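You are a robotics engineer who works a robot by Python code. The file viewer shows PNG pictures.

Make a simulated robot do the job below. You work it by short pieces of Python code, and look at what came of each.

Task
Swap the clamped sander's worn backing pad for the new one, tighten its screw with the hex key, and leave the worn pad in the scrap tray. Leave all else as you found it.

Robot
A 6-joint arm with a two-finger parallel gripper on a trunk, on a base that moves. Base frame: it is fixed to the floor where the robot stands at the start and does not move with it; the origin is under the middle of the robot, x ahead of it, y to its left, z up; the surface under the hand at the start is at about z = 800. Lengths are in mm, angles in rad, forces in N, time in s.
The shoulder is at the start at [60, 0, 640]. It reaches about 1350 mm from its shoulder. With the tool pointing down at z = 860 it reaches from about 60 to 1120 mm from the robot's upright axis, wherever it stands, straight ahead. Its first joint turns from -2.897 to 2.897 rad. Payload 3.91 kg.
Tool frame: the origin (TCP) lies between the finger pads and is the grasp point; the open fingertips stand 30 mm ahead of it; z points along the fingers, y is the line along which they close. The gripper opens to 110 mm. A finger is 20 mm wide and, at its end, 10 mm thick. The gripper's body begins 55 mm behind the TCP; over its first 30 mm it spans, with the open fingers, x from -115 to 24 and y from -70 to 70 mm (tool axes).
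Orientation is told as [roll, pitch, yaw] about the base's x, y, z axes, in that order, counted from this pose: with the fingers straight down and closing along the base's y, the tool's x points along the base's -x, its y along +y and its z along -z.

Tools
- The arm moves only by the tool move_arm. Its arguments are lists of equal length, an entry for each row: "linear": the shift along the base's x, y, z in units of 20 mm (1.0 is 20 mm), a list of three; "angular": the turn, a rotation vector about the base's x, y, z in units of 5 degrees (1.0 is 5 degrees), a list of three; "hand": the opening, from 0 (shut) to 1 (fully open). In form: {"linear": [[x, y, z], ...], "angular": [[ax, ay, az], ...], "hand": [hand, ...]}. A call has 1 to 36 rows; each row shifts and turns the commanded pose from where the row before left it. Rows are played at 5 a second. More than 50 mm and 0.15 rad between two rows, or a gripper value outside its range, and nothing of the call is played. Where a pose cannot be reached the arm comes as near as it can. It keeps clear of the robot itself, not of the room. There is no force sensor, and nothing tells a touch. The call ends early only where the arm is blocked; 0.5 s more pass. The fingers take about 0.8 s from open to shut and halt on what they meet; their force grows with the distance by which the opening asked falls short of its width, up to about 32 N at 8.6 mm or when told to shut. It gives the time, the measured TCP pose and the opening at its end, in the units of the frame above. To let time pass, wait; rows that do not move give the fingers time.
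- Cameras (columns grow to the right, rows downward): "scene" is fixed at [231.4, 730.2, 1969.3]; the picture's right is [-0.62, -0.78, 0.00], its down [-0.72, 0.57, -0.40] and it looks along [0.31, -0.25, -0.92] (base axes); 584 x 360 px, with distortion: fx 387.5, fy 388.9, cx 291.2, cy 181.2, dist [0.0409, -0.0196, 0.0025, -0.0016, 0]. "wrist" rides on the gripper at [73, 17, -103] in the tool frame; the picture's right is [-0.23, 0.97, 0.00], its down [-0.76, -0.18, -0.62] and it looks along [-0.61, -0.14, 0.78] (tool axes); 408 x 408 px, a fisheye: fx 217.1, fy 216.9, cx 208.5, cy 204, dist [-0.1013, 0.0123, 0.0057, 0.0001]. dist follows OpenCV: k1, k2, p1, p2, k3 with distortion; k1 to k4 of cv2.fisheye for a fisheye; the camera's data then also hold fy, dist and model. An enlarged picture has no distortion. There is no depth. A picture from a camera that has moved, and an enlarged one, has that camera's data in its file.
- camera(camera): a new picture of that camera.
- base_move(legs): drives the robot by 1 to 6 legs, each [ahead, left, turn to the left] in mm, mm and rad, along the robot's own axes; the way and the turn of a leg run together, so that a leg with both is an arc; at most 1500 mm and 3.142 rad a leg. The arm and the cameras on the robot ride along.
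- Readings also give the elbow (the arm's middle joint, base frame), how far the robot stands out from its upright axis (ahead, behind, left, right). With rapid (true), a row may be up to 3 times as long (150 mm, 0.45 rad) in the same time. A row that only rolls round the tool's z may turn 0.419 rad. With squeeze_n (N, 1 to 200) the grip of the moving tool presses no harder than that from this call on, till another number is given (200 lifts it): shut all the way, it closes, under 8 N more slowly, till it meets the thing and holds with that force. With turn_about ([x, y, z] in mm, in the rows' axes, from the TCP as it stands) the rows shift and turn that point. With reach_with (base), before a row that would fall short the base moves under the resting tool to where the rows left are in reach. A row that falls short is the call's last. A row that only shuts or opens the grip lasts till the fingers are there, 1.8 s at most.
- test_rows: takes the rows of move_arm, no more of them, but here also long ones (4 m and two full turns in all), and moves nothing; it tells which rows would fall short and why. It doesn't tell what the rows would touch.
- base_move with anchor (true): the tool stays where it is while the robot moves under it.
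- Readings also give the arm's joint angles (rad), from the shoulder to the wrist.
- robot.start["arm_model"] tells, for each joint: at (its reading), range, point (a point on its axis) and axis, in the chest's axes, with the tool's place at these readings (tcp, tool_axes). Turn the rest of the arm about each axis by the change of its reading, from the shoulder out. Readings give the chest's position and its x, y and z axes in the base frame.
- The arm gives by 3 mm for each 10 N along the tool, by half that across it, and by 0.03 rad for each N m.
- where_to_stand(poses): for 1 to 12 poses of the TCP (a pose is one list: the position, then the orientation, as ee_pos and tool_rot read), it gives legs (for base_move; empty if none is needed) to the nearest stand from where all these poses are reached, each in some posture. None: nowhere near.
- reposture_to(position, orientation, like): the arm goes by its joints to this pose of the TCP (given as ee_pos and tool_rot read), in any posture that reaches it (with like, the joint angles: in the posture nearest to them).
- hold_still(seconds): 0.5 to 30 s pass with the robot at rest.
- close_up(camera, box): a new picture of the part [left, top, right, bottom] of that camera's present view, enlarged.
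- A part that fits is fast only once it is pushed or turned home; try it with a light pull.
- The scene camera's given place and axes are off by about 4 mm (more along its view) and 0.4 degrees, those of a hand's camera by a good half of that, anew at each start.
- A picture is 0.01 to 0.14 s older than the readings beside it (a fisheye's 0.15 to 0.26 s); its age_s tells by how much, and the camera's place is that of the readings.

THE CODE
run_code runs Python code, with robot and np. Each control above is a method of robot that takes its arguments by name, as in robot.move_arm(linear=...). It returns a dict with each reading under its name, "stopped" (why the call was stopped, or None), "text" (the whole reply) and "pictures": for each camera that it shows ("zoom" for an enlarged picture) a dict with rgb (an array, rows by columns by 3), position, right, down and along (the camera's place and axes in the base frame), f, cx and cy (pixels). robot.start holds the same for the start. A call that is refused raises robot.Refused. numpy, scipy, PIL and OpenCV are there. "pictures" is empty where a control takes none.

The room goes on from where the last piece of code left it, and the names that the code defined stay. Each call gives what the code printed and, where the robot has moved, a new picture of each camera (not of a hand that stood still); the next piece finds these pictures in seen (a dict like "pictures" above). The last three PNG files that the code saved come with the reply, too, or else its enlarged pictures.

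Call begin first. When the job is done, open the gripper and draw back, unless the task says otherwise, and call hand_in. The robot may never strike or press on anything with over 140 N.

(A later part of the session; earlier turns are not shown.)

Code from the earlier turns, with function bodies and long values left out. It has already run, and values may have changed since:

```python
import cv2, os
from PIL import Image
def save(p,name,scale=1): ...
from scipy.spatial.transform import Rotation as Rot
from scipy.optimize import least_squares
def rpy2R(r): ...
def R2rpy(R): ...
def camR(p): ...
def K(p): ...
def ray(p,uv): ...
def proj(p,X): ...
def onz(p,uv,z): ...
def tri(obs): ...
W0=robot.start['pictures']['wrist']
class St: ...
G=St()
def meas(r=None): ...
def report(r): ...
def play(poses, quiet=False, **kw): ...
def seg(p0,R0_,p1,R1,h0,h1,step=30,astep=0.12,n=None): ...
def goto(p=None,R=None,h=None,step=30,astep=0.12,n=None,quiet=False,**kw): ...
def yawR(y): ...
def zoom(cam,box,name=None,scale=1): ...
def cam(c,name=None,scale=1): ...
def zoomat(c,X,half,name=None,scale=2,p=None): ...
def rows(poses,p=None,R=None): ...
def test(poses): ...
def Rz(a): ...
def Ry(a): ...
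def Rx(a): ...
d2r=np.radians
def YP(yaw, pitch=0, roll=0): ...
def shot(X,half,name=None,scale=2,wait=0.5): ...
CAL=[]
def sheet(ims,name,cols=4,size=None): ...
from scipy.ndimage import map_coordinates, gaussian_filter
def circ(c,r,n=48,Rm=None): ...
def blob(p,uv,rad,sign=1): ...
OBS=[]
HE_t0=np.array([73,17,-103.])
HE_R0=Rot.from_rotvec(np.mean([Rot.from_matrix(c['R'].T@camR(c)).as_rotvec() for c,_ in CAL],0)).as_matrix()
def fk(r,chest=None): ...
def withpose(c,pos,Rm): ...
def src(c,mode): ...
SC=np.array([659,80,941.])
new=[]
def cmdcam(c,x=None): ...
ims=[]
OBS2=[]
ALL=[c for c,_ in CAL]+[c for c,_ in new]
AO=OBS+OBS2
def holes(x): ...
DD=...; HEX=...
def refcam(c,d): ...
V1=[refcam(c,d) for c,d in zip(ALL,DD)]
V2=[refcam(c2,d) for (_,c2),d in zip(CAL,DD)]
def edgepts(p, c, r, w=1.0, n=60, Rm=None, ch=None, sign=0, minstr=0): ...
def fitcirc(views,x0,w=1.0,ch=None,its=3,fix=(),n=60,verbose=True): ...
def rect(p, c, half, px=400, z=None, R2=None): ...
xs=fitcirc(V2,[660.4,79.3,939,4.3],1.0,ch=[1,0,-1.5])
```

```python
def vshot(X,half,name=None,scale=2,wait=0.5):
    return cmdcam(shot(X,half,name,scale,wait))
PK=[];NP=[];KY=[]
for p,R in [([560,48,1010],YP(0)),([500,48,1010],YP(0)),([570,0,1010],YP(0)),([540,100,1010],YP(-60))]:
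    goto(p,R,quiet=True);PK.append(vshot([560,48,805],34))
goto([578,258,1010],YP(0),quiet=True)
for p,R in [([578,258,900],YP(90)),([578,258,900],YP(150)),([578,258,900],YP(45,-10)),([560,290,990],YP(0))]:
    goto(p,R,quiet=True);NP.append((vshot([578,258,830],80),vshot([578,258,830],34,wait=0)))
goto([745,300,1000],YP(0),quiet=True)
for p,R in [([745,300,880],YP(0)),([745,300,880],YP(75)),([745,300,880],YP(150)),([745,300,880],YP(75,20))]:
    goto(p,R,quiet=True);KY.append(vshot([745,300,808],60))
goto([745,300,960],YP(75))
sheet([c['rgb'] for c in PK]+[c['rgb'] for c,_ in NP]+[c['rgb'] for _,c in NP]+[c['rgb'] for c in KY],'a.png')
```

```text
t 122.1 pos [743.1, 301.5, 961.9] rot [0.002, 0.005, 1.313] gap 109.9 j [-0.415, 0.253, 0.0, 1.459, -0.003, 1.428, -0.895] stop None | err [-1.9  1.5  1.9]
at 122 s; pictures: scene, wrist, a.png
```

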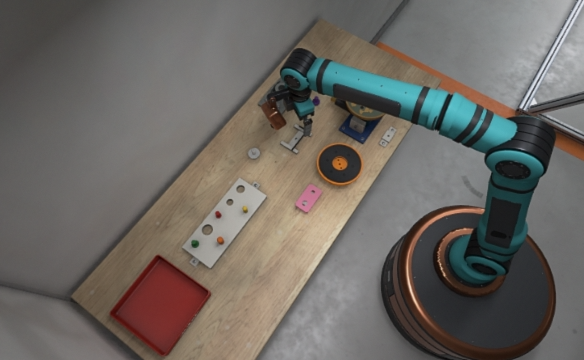

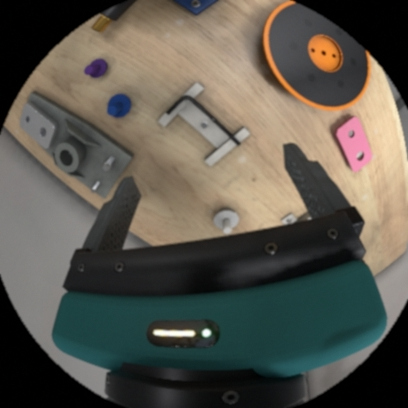

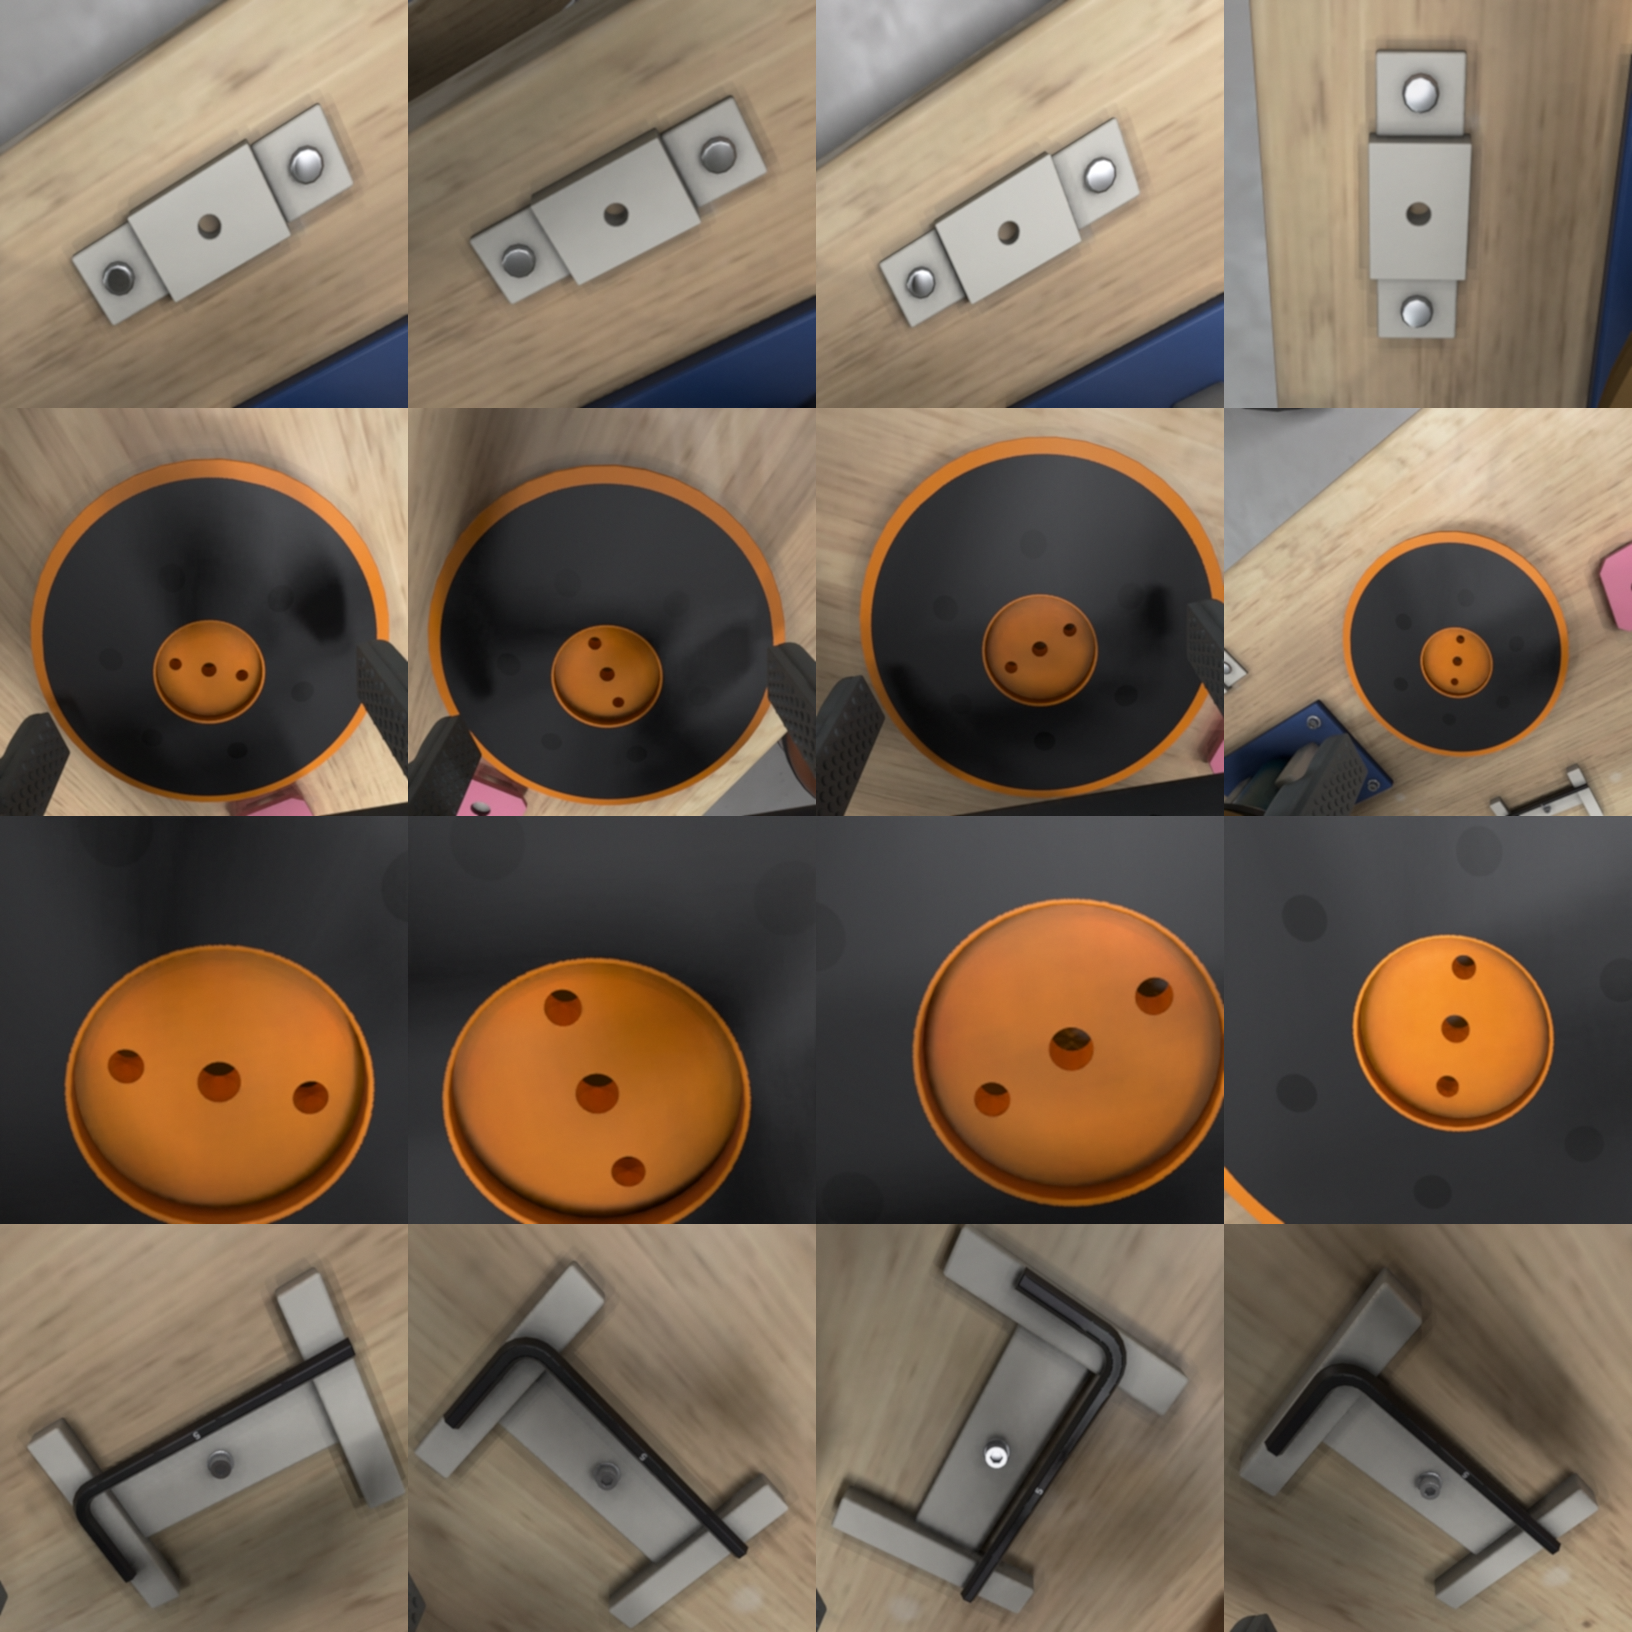

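```python
def T4(V,uvs,row):
    return tri([(V[i],np.array(u)-[408*i,408*row]) for i,u in enumerate(uvs) if u is not None])
X,e=T4(PK,[(209,226),(616,214),(1008,232),(1418,214)],0);print('park',X,e);xp=fitcirc(PK,[*X,3.3],1.2,ch=[1,1,1])
print('park foot',T4(PK,[(318,104),(731,97),(1114,119),(1377,51)],0))
N2=[c for _,c in NP];N1=[c for c,_ in NP]
NH=[]
for uv in [[(219,1081),(597,1093),(1071,1048),(1455,1028)],[(126,1066),(563,1007),(992,1099),(1447,1086)],[(310,1097),(628,1171),(1154,996),(1464,967)]]:
    X,e=T4(N2,uv,2);print('np',X,e);NH.append(fitcirc(N2,[*X,3],1.0,ch=[1,1,0]))
xn=fitcirc(N2,[*NH[0][:2],NH[0][2]+6,23.7],1.5,ch=[-1,0,1])
fitcirc(N1,[*xn[:3],70],3,ch=[1,0,-1]);fitcirc(N1,[*xn[:3],75],2,ch=[-1,0,1])
print('5',T4(KY,[(196,1435),(643,1457),(1039,1491),(1466,1475)],3))
print('cap',T4(KY,[(220,1467),(606,1477),(996,1457),(1429,1489)],3))
print('rail corner',T4(KY,[(28,1441),(604,1299),(1187,1383),(1421,1318)],3))
print('rail corner',T4(KY,[(277,1293),(789,1510),(1028,1613),(1597,1504)],3))
```

```text
park [560.788  48.732 806.556] [0.642 0.331 0.614 0.584]
[560.188  48.534 807.516   3.428] inl 0.57 240
park foot (array([538.388,  85.392, 799.506]), array([0.672, 0.443, 0.317, 0.353]))
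np [575.957 262.627 835.619] [0.751 0.012 0.257 0.763]
[576.049 262.481 836.125   3.405] inl 0.6 240
np [589.526 256.653 835.856] [0.791 0.088 0.241 0.74 ]
[589.618 256.603 836.046   2.818] inl 0.59 240
np [562.487 268.632 835.687] [0.756 0.162 0.225 0.886]
[562.522 268.368 836.21    2.814] inl 0.61 238
[576.048 262.534 842.225  23.587] inl 0.58 207
[576.139 262.495 841.72   69.064] inl 0.57 238
[576.166 262.678 841.017  73.948] inl 0.48 231
5 (array([737.183, 299.568, 815.599]), array([0.414, 0.479, 0.291, 0.459]))
cap (array([751.534, 303.354, 808.126]), array([0.464, 0.745, 0.434, 0.783]))
rail corner (array([728.68 , 254.832, 815.055]), array([1.625, 4.612, 6.22 , 2.646]))
rail corner (array([706.397, 329.834, 819.237]), array([2.394, 3.286, 1.816, 1.874]))
at 122 s; pictures: none, as the robot has not moved
```

```python
from PIL import ImageDraw
def grid(im,c,half,step=10):
    I=Image.fromarray(im.copy());d=ImageDraw.Draw(I,'RGBA');px=im.shape[0];k=px/(2*half)
    for x in np.arange(np.ceil((c[0]-half)/step)*step,c[0]+half,step):
        u=(x-c[0]+half)*k;d.line([(u,0),(u,px)],fill=(0,255,255,70));d.text((u+2,2),'%g'%x,fill=(255,255,0))
    for y in np.arange(np.ceil((c[1]-half)/step)*step,c[1]+half,step):
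        v=(c[1]+half-y)*k;d.line([(0,v),(px,v)],fill=(0,255,255,70));d.text((2,v+2),'%g'%y,fill=(255,255,0))
    return np.array(I)
c=[750,305,813.1]
sheet([grid(rect(v,c,55,770),c,55) for v in KY],'a.png',2)
s=cam('scene');zoomat('scene',G.p+[0,0,70],45,'b',2,s)
```

```text
at 122 s; pictures: a.png, b.png
```

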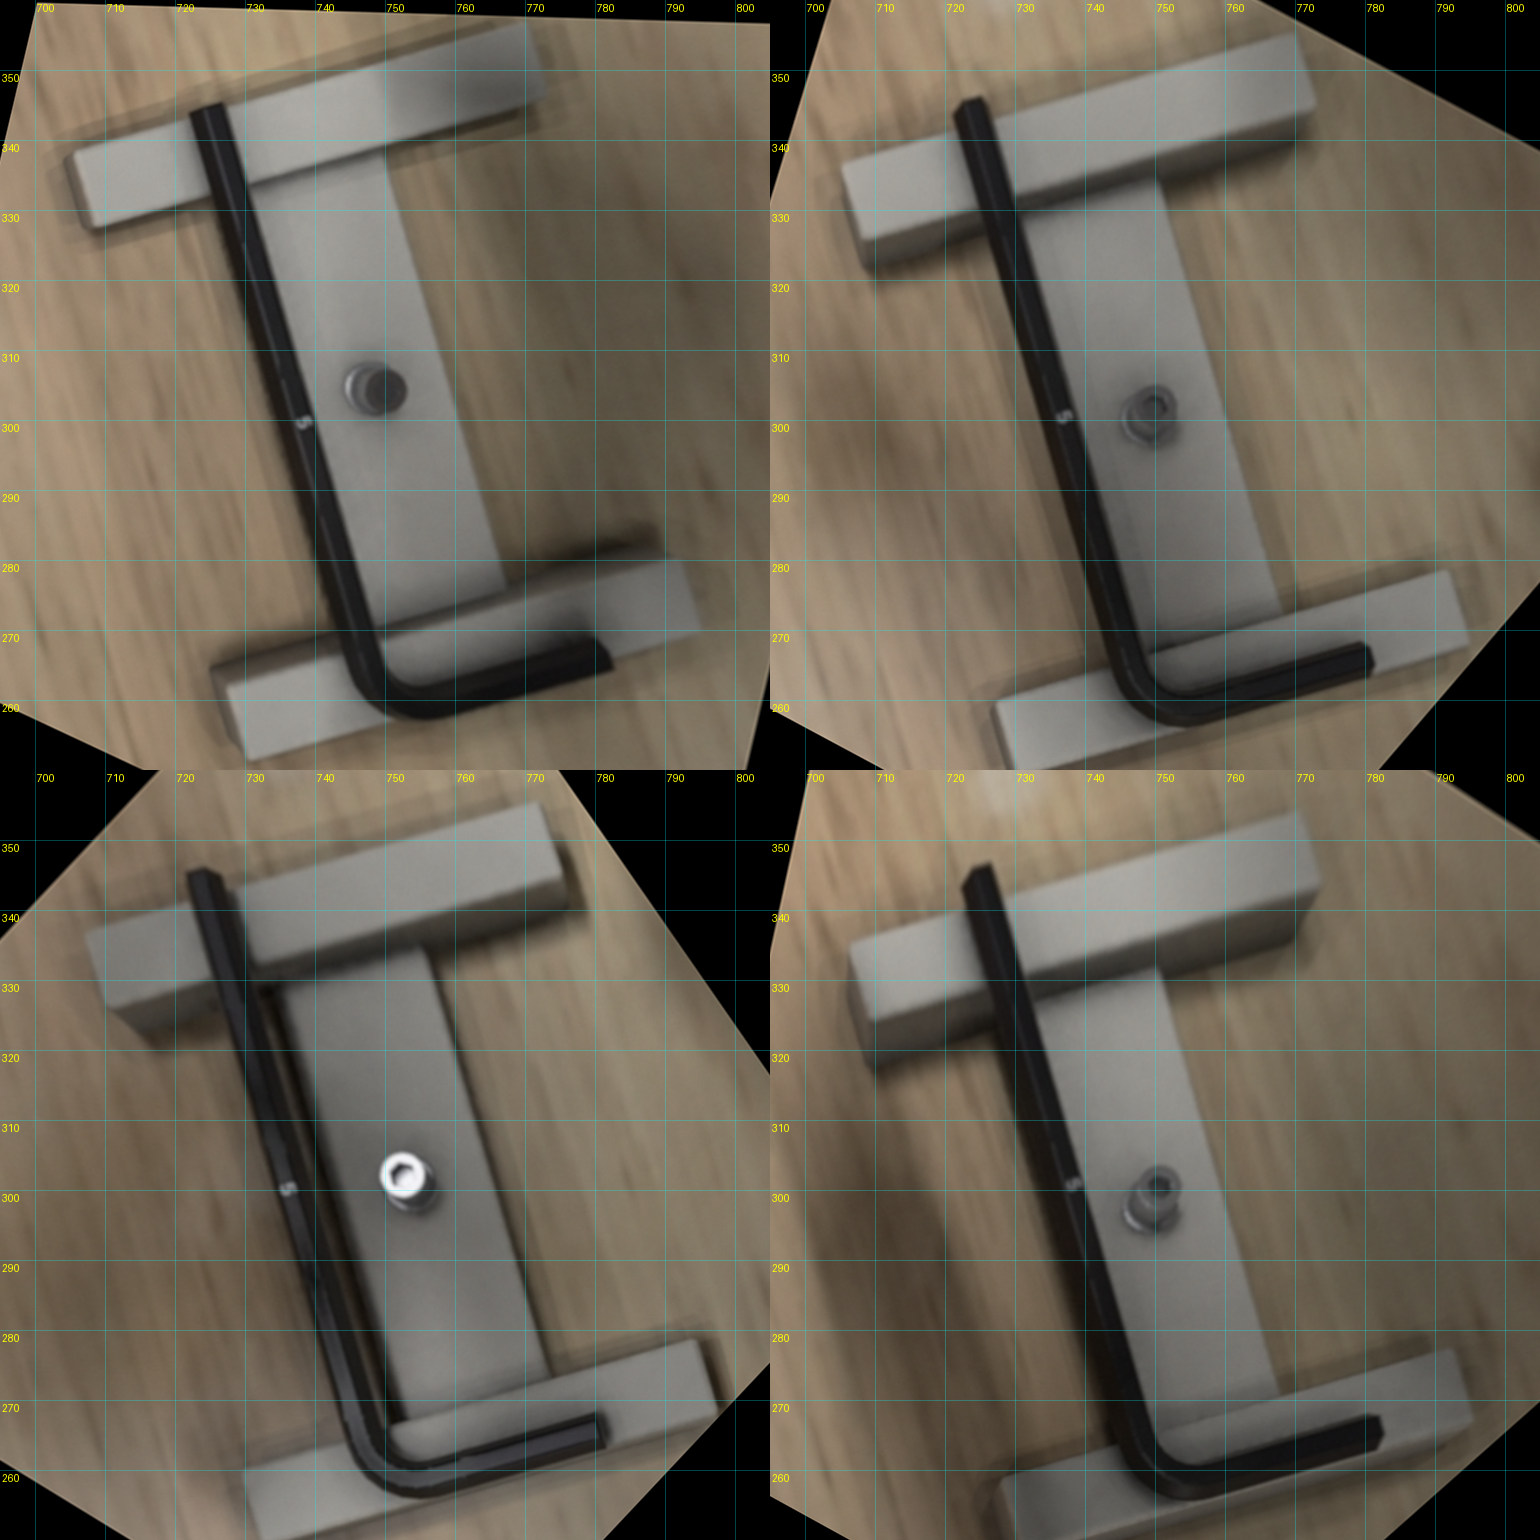

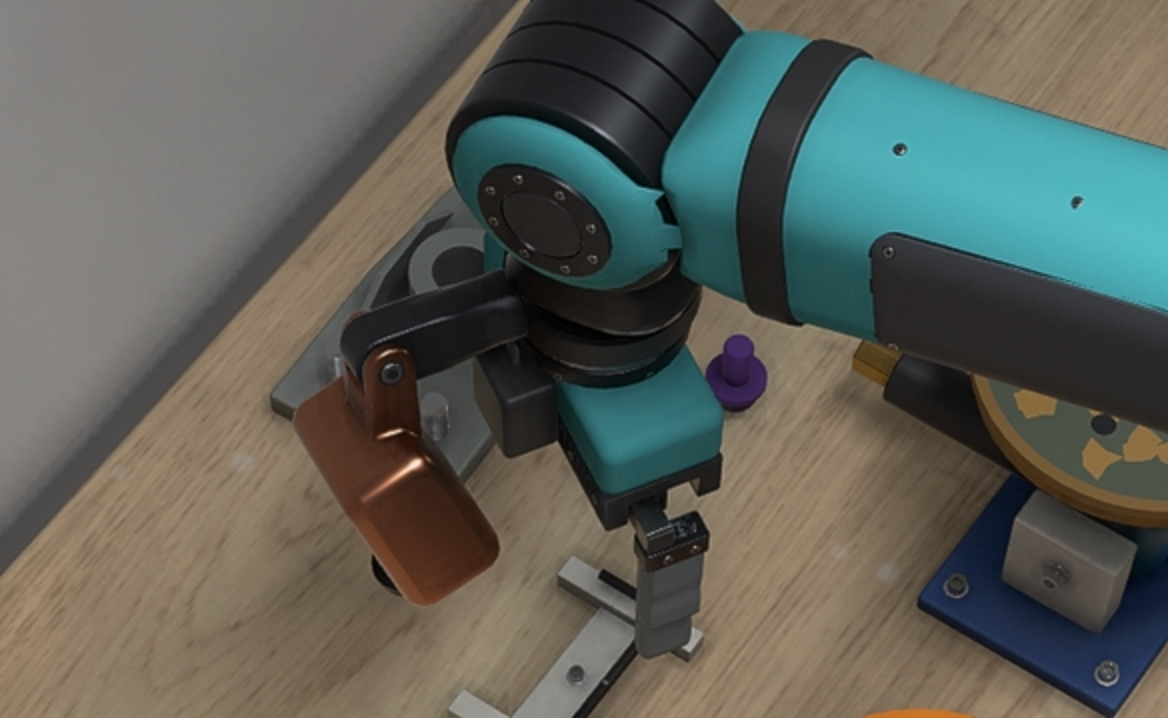

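```python
def hp(im):
    g=cv2.cvtColor(im,cv2.COLOR_RGB2GRAY).astype(float); return gaussian_filter(g,1)-gaussian_filter(g,8)
def sweep(V,xy,half,zs,px=160):
    out=[]
    for z in zs:
        I=[hp(rect(v,[*xy,z],half,px)).ravel() for v in V]; C=np.corrcoef(I); out.append((C.sum()-len(V))/(len(V)*(len(V)-1)))
    return zs[np.argmax(out)],np.max(out)
print(sweep(KY,(775,305),9,np.arange(792,804,.25)),sweep(KY,(725,290),9,np.arange(792,804,.25)),sweep(KY,(765,345),9,np.arange(806,814,.25)))
def toolcam(p): return withpose(p,HE_t0+HEX[:3],HE_R0@Rot.from_rotvec(HEX[3:6]/100).as_matrix())
tc=toolcam(W0)
for uv in [(76,250),(349,215),(66,292),(365,262)]:
    d=ray(tc,uv);print(uv,tc['position']+d*(24-tc['position'][0])/d[0])
goto(h=10/110,n=5)
z=shot(G.p+G.R@[0,0,20],35)
def draw(p,pts,name=None,scale=2,lines=None,col=(255,0,0)):
    I=Image.fromarray(p['rgb']).resize((p['rgb'].shape[1]*scale,p['rgb'].shape[0]*scale),Image.BICUBIC);d=ImageDraw.Draw(I)
    for u in (proj(p,np.array(pts,float).reshape(-1,3))+.5)*scale-.5: d.ellipse([u[0]-1.5,u[1]-1.5,u[0]+1.5,u[1]+1.5],fill=col)
    for L in lines or []:
        d.line([tuple(u) for u in (proj(p,np.array(L,float))+.5)*scale-.5],fill=(0,255,0))
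    if name: I.save(name+'.png')
    return np.array(I)
g=G.last['finger_gap']/2
draw(toolcam(z),[[0,0,0]],'a',2,lines=[[[10,s*g,0],[10,s*g,30],[10,s*(g+10),30],[10,s*(g+10),10]] for s in(1,-1)]+[[[10,s*g,30],[-10,s*g,30],[-10,s*g,0]] for s in (1,-1)])
print(g*2)
```

```text
(np.float64(800.75), np.float64(0.28360104944294523)) (np.float64(801.5), np.float64(0.1982141288599101)) (np.float64(809.75), np.float64(0.6342945463969697))
(76, 250) [ 24.    -53.171 -55.291]
(349, 215) [ 24.    54.63 -59.49]
(66, 292) [ 24.    -48.828 -77.501]
(365, 262) [ 24.     51.547 -78.648]
t 124.2 pos [742.7, 301.5, 961.5] rot [0.002, 0.005, 1.313] gap 10.1 j [-0.415, 0.255, 0.0, 1.457, -0.002, 1.428, -0.895] stop None | err [-2.3  1.5  1.5]
10.1
at 125 s; pictures: scene, wrist, a.png
```

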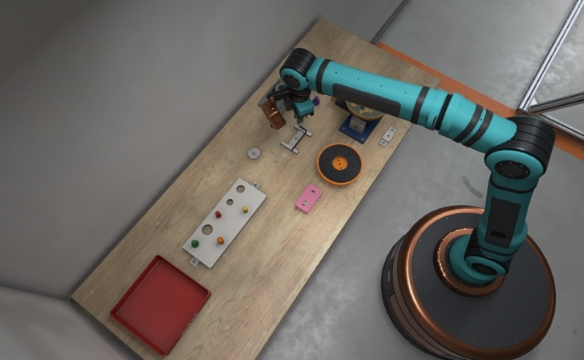

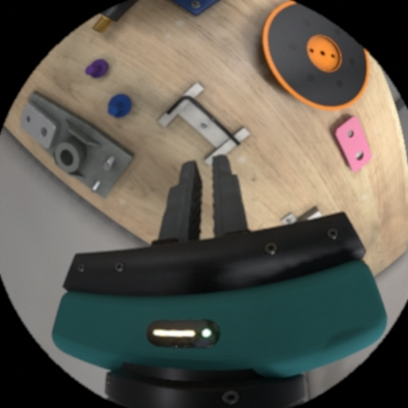

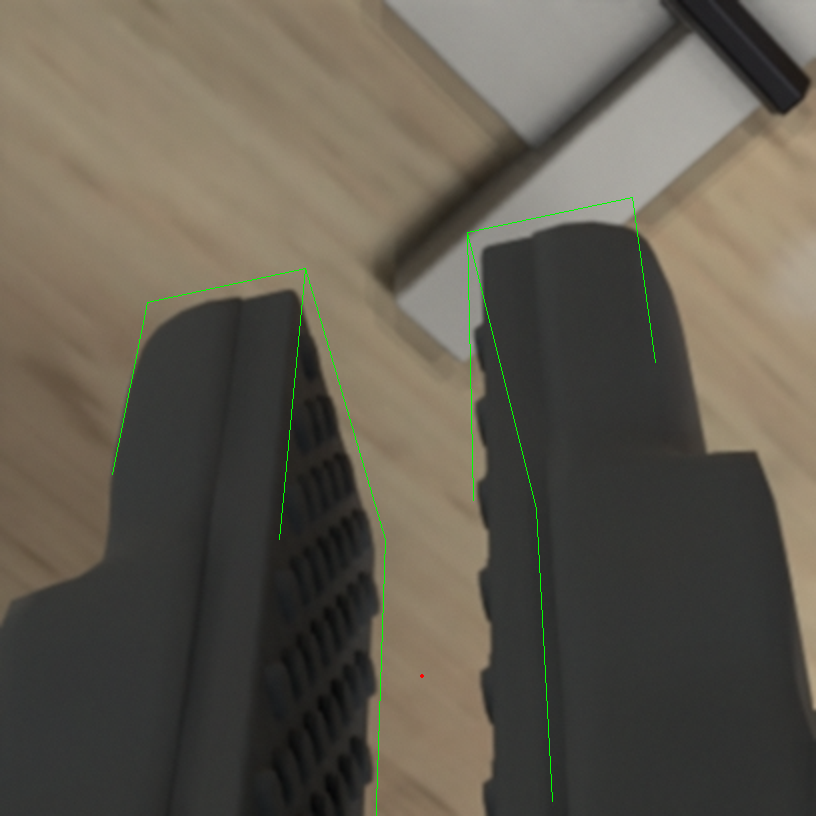

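```python
def unit(v): v=np.array(v,float);return v/np.linalg.norm(v)
def dirv(a): return np.array([np.cos(d2r(a)),np.sin(d2r(a)),0])
def barpts(p,A,B,n=20,w=5.0):
    # centre-line pixels and the two edges of a dark bar near the segment A-B
    g=gaussian_filter(p['rgb'].astype(float).mean(-1),0.6);H,W=g.shape;out=[]
    A=np.array(A,float);B=np.array(B,float)
    for t in np.linspace(0,1,n):
        X=A+(B-A)*t;nn=unit(np.cross(B-A,X-p['position']));s=np.linspace(-w,w,101)
        uv=proj(p,X+s[:,None]*nn)
        if uv.min()<1 or uv[:,0].max()>W-2 or uv[:,1].max()>H-2: continue
        v=map_coordinates(g,[uv[:,1],uv[:,0]],order=1);gr=np.gradient(v)
        best=None
        for i in range(1,50):
            for j in range(i+int(4.6/(w/50)),min(100,i+int(6.2/(w/50)))):
                sc=min(-gr[i],gr[j])+0.3*(gr[j]-gr[i])
                if best is None or sc>best[0]: best=(sc,i,j)
        _,i,j=best;out.append(((uv[i]+uv[j])/2,s[j]-s[i],best[0]))
    return np.array([o[0] for o in out]),np.array([o[1] for o in out]),np.array([o[2] for o in out])
def linedist(p,uv,A,d):
    r=ray(p,uv);n=np.cross(r,d);n/=np.linalg.norm(n,axis=1)[:,None];return n@(A-p['position'])
C=np.array([748.6,258.1,812.7]);ang=105.7
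for it in range(2):
    u=dirv(ang);s_=dirv(ang-90)
    L=[barpts(v,C+u*14,C+u*86) for v in KY];S=[barpts(v,C+s_*12,C+s_*30,10) for v in KY]
    def res(x):
        return np.concatenate([linedist(v,l[0],x[:3],dirv(x[3])) for v,l in zip(KY,L)]+[linedist(v,l[0],x[:3],dirv(x[3]-90)) for v,l in zip(KY,S)])
    f=least_squares(res,[*C,ang],loss='soft_l1',f_scale=.3);C=f.x[:3];ang=f.x[3];print(f.x,np.std(f.fun),[np.median(l[1]).round(2) for l in L])
KC0=C.copy();KA0=ang
u=dirv(ang);s_=dirv(ang-90)
tz=-np.array([0,0,1.])*np.cos(d2r(30))+s_*np.sin(d2r(30));tx=-u;RK=np.array([tx,np.cross(tz,tx),tz]).T
LG=63;OV=5
PKEY=C+u*LG-tz*(30-OV)
print(PKEY,R2rpy(RK))
test([(PKEY-tz*60+[0,0,40],RK,.1),(PKEY,RK,.1)])
goto(PKEY-tz*40+[0,0,60],RK,h=10/110,quiet=True);goto(PKEY-tz*15,step=15)
z=vshot(C+u*45,60)
kl=[[C+u*90,C,C+s_*33]]
draw(z,[C],'a',2,lines=kl)
zoomat('scene',C+u*60,25,'b',1.5)
```

```text
[749.013 256.867 812.06  105.702] 0.4821781648667277 [np.float64(5.4), np.float64(5.1), np.float64(5.0), np.float64(6.1)]
[749.039 256.871 812.028 105.699] 0.517079717323247 [np.float64(5.35), np.float64(5.15), np.float64(5.0), np.float64(6.1)]
[719.958 314.138 833.679] [-0.524  0.     1.845]
every row is in reach
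t 128.6 pos [711.0, 312.2, 850.0] rot [-0.523, 0.002, 1.844] gap 10.1 j [-0.476, 0.099, 0.0, 1.922, -0.18, 0.611, -1.248] stop None | err [-1.7  0.1  3.3]
at 129 s; pictures: scene, wrist, a.png, b.png
```

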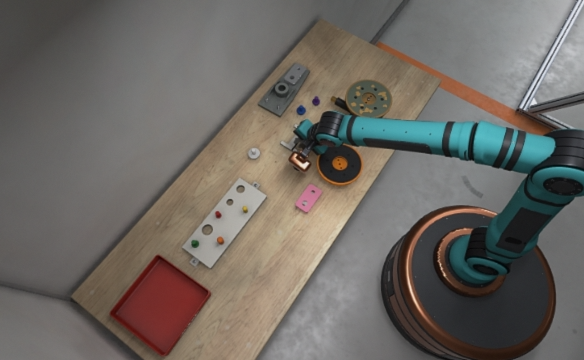

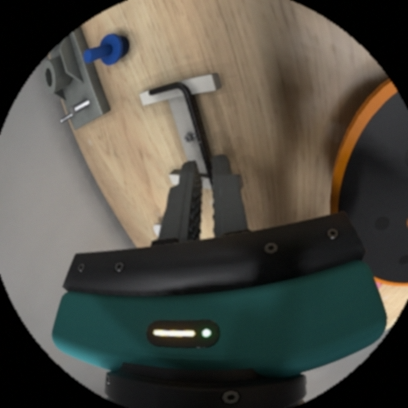

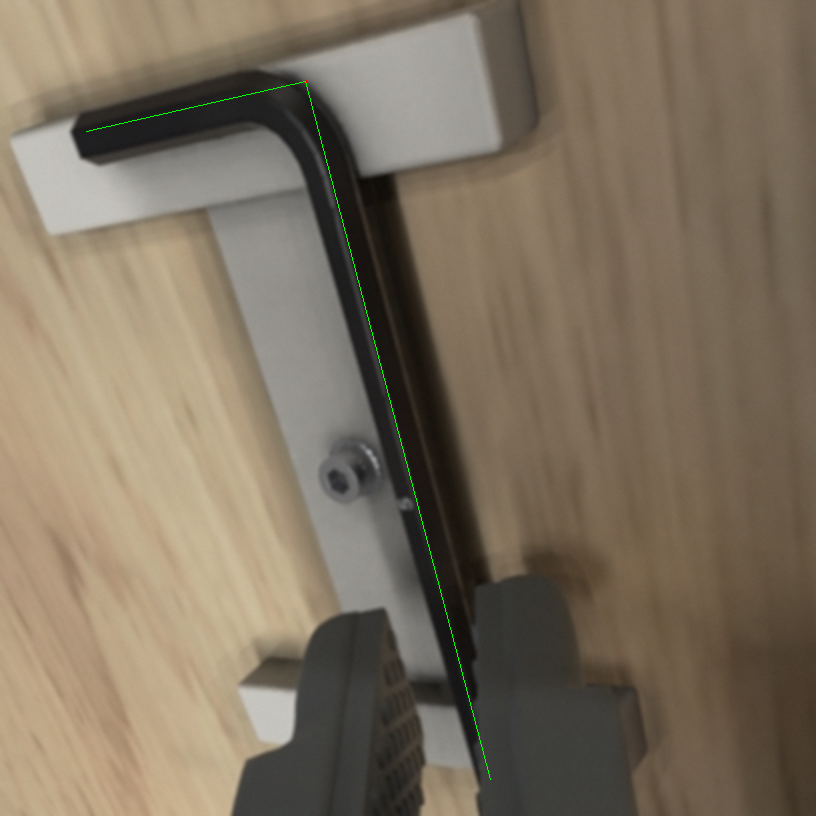

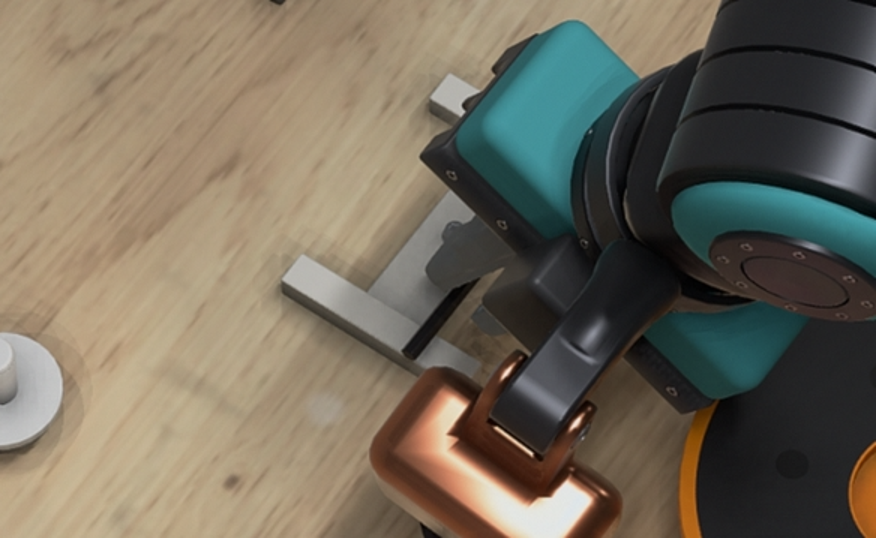

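```python
OV=4.7;PKEY=C+u*LG-tz*(30-OV)
goto(PKEY-tz*8,h=13/110,n=2,quiet=True);goto(h=9.3/110,n=2,quiet=True)
goto(PKEY,step=3)
z=vshot(C+u*50,45);draw(z,[C],'a',2,lines=kl)
play([(G.p,G.R,0)]*4,squeeze_n=200)
z=vshot(C+u*40,60);draw(z,[C],'b',2,lines=kl)
```

```text
t 132.1 pos [718.1, 315.2, 835.0] rot [-0.518, 0.003, 1.845] gap 10.5 j [-0.475, 0.122, 0.0, 1.92, -0.183, 0.593, -1.244] stop None | err [-1.7  1.1  1.1]
t 133.7 pos [718.3, 315.4, 835.4] rot [-0.518, 0.003, 1.845] gap 4.0 j [-0.475, 0.122, 0.0, 1.918, -0.183, 0.597, -1.244] stop None | err [-1.5  1.3  1.5]
at 134 s; pictures: scene, wrist, a.png, b.png
```

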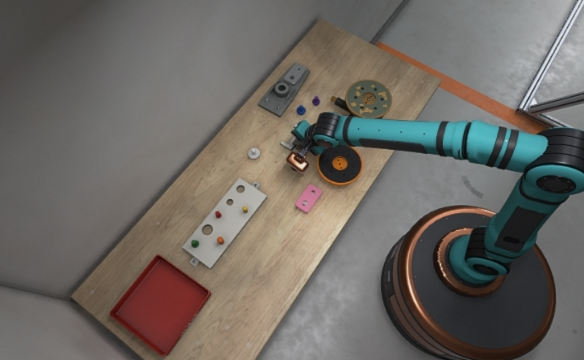

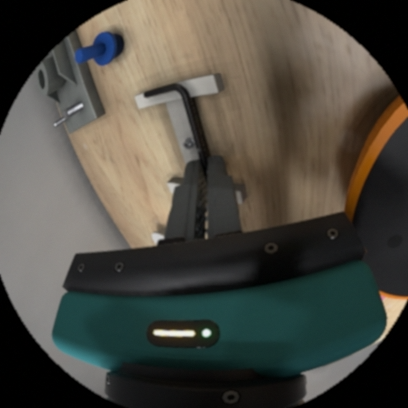

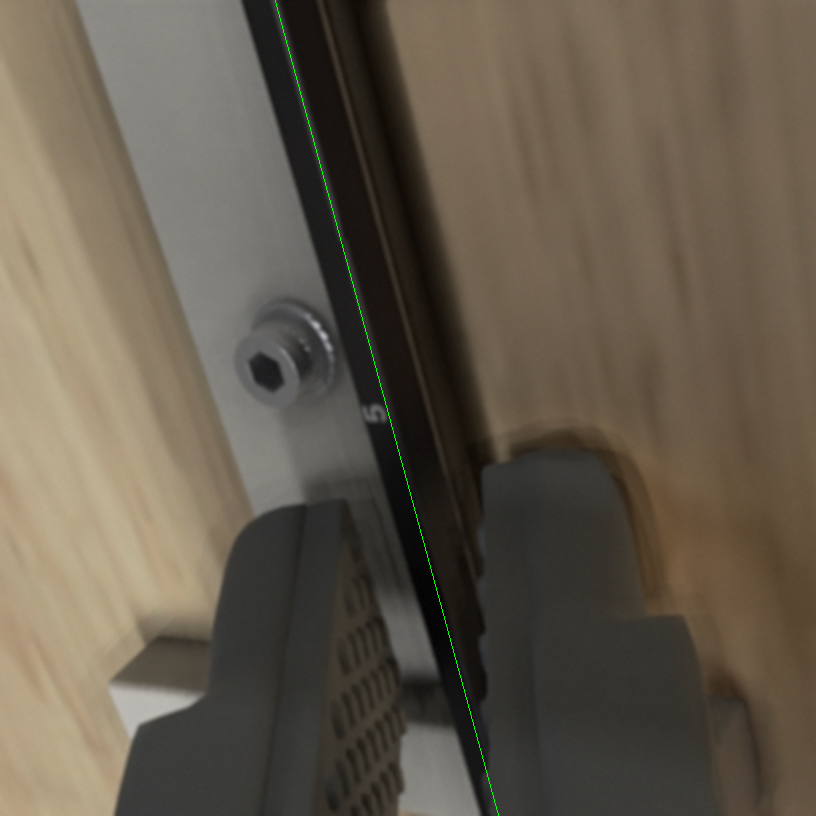

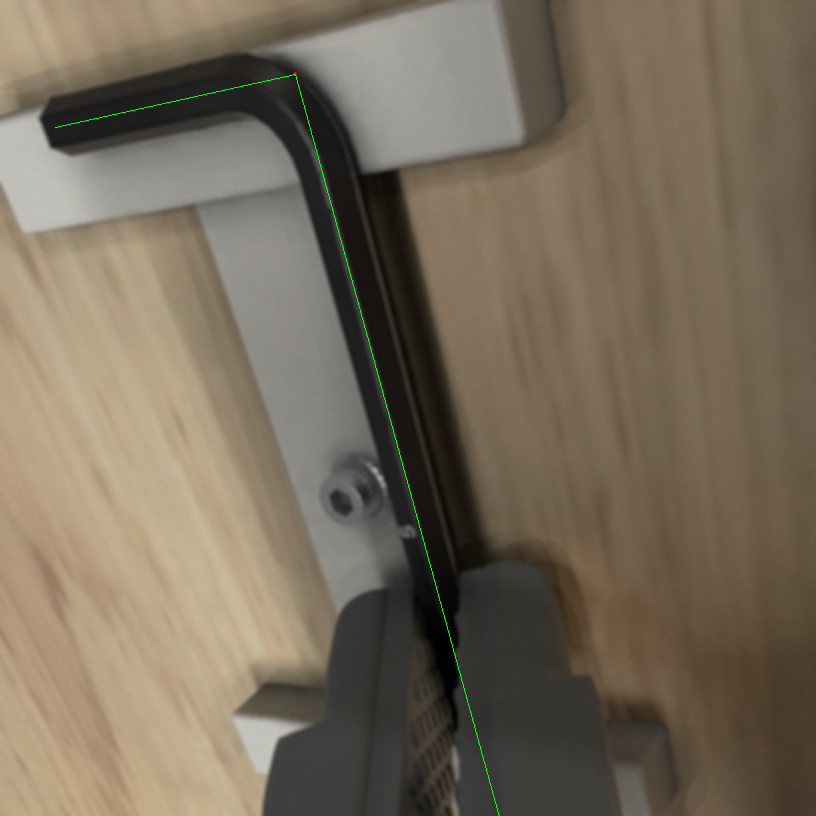

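```python
KT=dict(C=RK.T@(C-PKEY),u=RK.T@u,s=RK.T@s_);LS=33.8
def keyR(ua,KT_=None):
    k=KT_ or KT
    A=np.array([k['u'],k['s'],np.cross(k['s'],k['u'])]).T;uw=dirv(ua);sw=np.array([0,0,-1.]);B=np.array([uw,sw,np.cross(sw,uw)]).T
    return B@A.T
def keypose(tip,ua):
    R=keyR(ua);return np.array(tip,float)-R@(KT['C']+KT['s']*LS),R
def keylines(p=None,R=None):
    p=G.p if p is None else p;R=G.R if R is None else R
    c=p+R@KT['C'];return [[c+R@KT['u']*90,c,c+R@KT['s']*LS]]
SCR=np.array([660.45,79.3,939.6])
goto(G.p+[0,0,12],step=4,quiet=True)
z=vshot(keylines()[0][1]+u*30,60);draw(z,[C],'a',2,lines=keylines())
goto(G.p+[0,0,190],step=25,quiet=True)
p1,R1=keypose(SCR+[0,0,70],-38)
test([keypose(SCR+[0,0,70],-38)+(0,)]+[keypose(SCR,a)+(0,) for a in (-38,-20,0,22,35,-60,-80,-98)])
goto(p1,R1,step=25,astep=0.08);goto(*keypose(SCR+[0,0,25],-38),step=15)
z=vshot(SCR+[0,0,35],60);draw(z,[SCR],'b',2,lines=keylines())
zoomat('scene',SCR+[10,-10,30],30,'c',2)
```

```text
every row is in reach
t 145.9 pos [693.9, 21.7, 1057.6] rot [1.046, 0.0, -0.66] gap 0.0 j [0.222, -0.093, 0.0, 1.878, 1.089, 1.086, 0.024] stop None | err [-2.7 -1.5  1.5]
t 147.1 pos [695.3, 24.1, 1012.6] rot [1.047, 0.0, -0.658] gap 0.0 j [0.218, -0.08, 0.0, 1.948, 1.131, 1.045, -0.061] stop None | err [-1.3  0.9  1.5]
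at 148 s; pictures: scene, wrist, a.png, b.png, c.png
```

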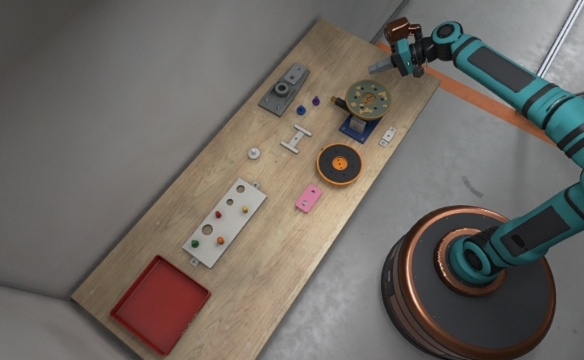

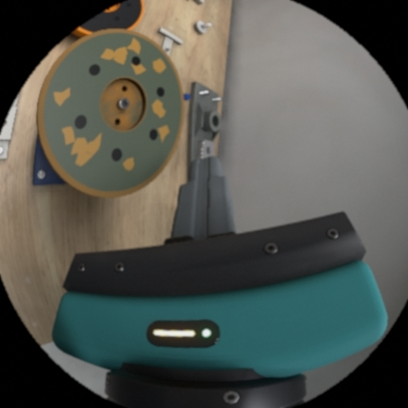

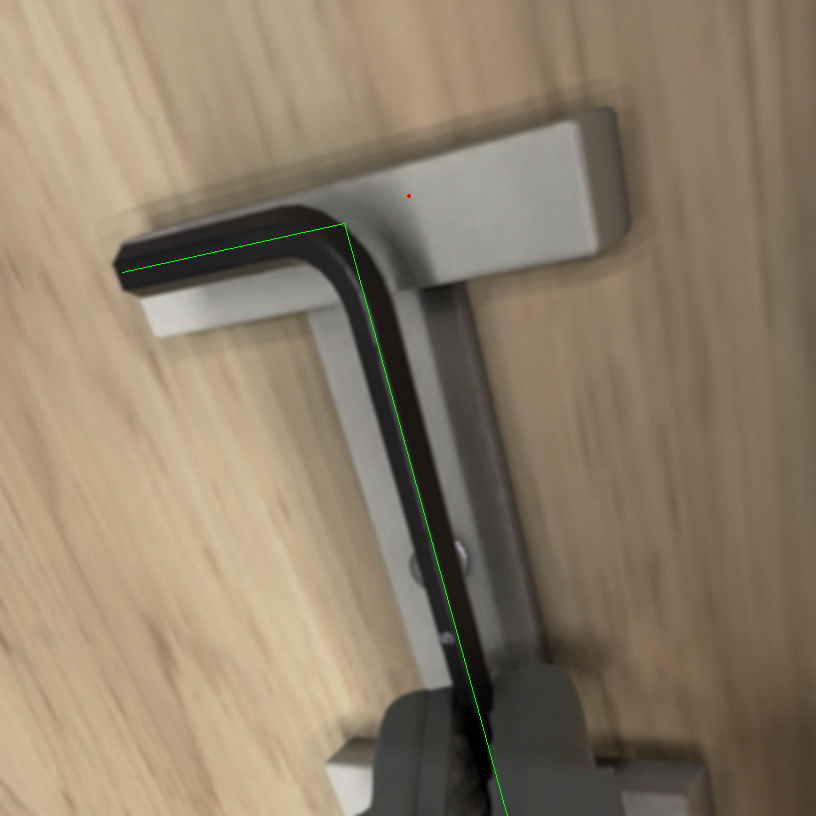

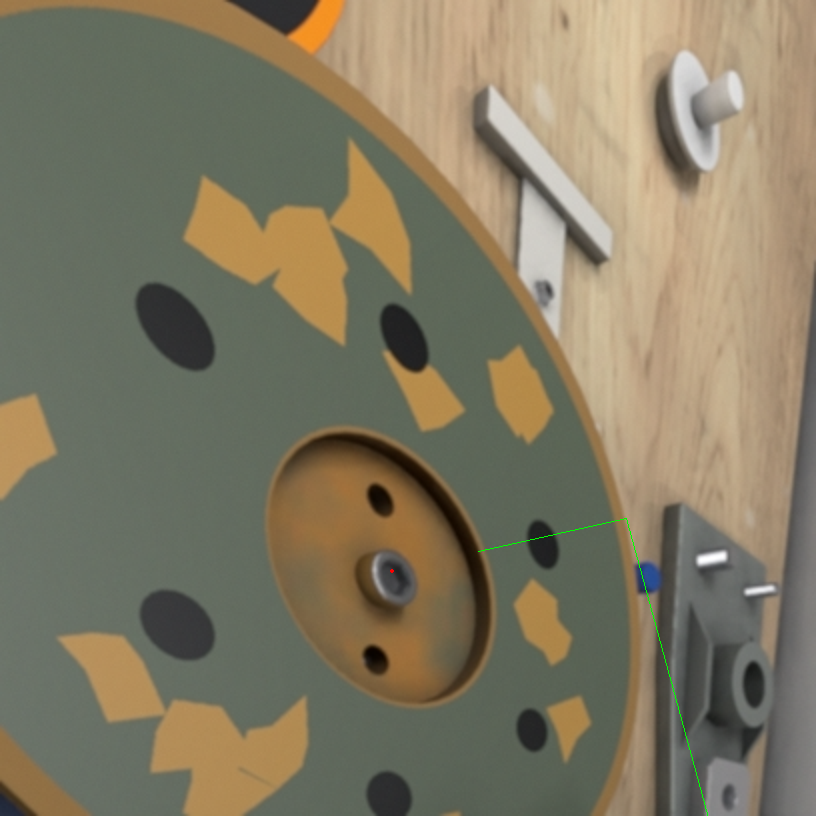

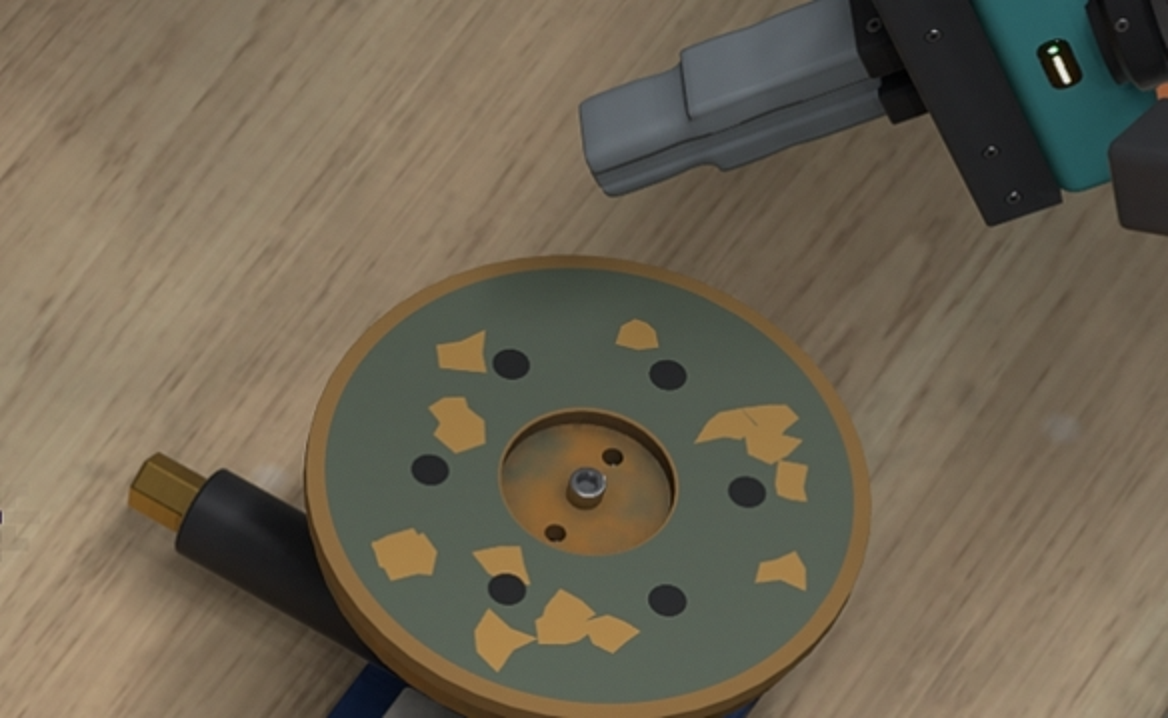

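```python
zoom('scene',[230,10,450,146],'a',2.5)
zoom('scene',[230,90,450,226],'b',2.5)
cam('scene','c',2.5)
```

```text
at 148 s; pictures: a.png, b.png, c.png
```

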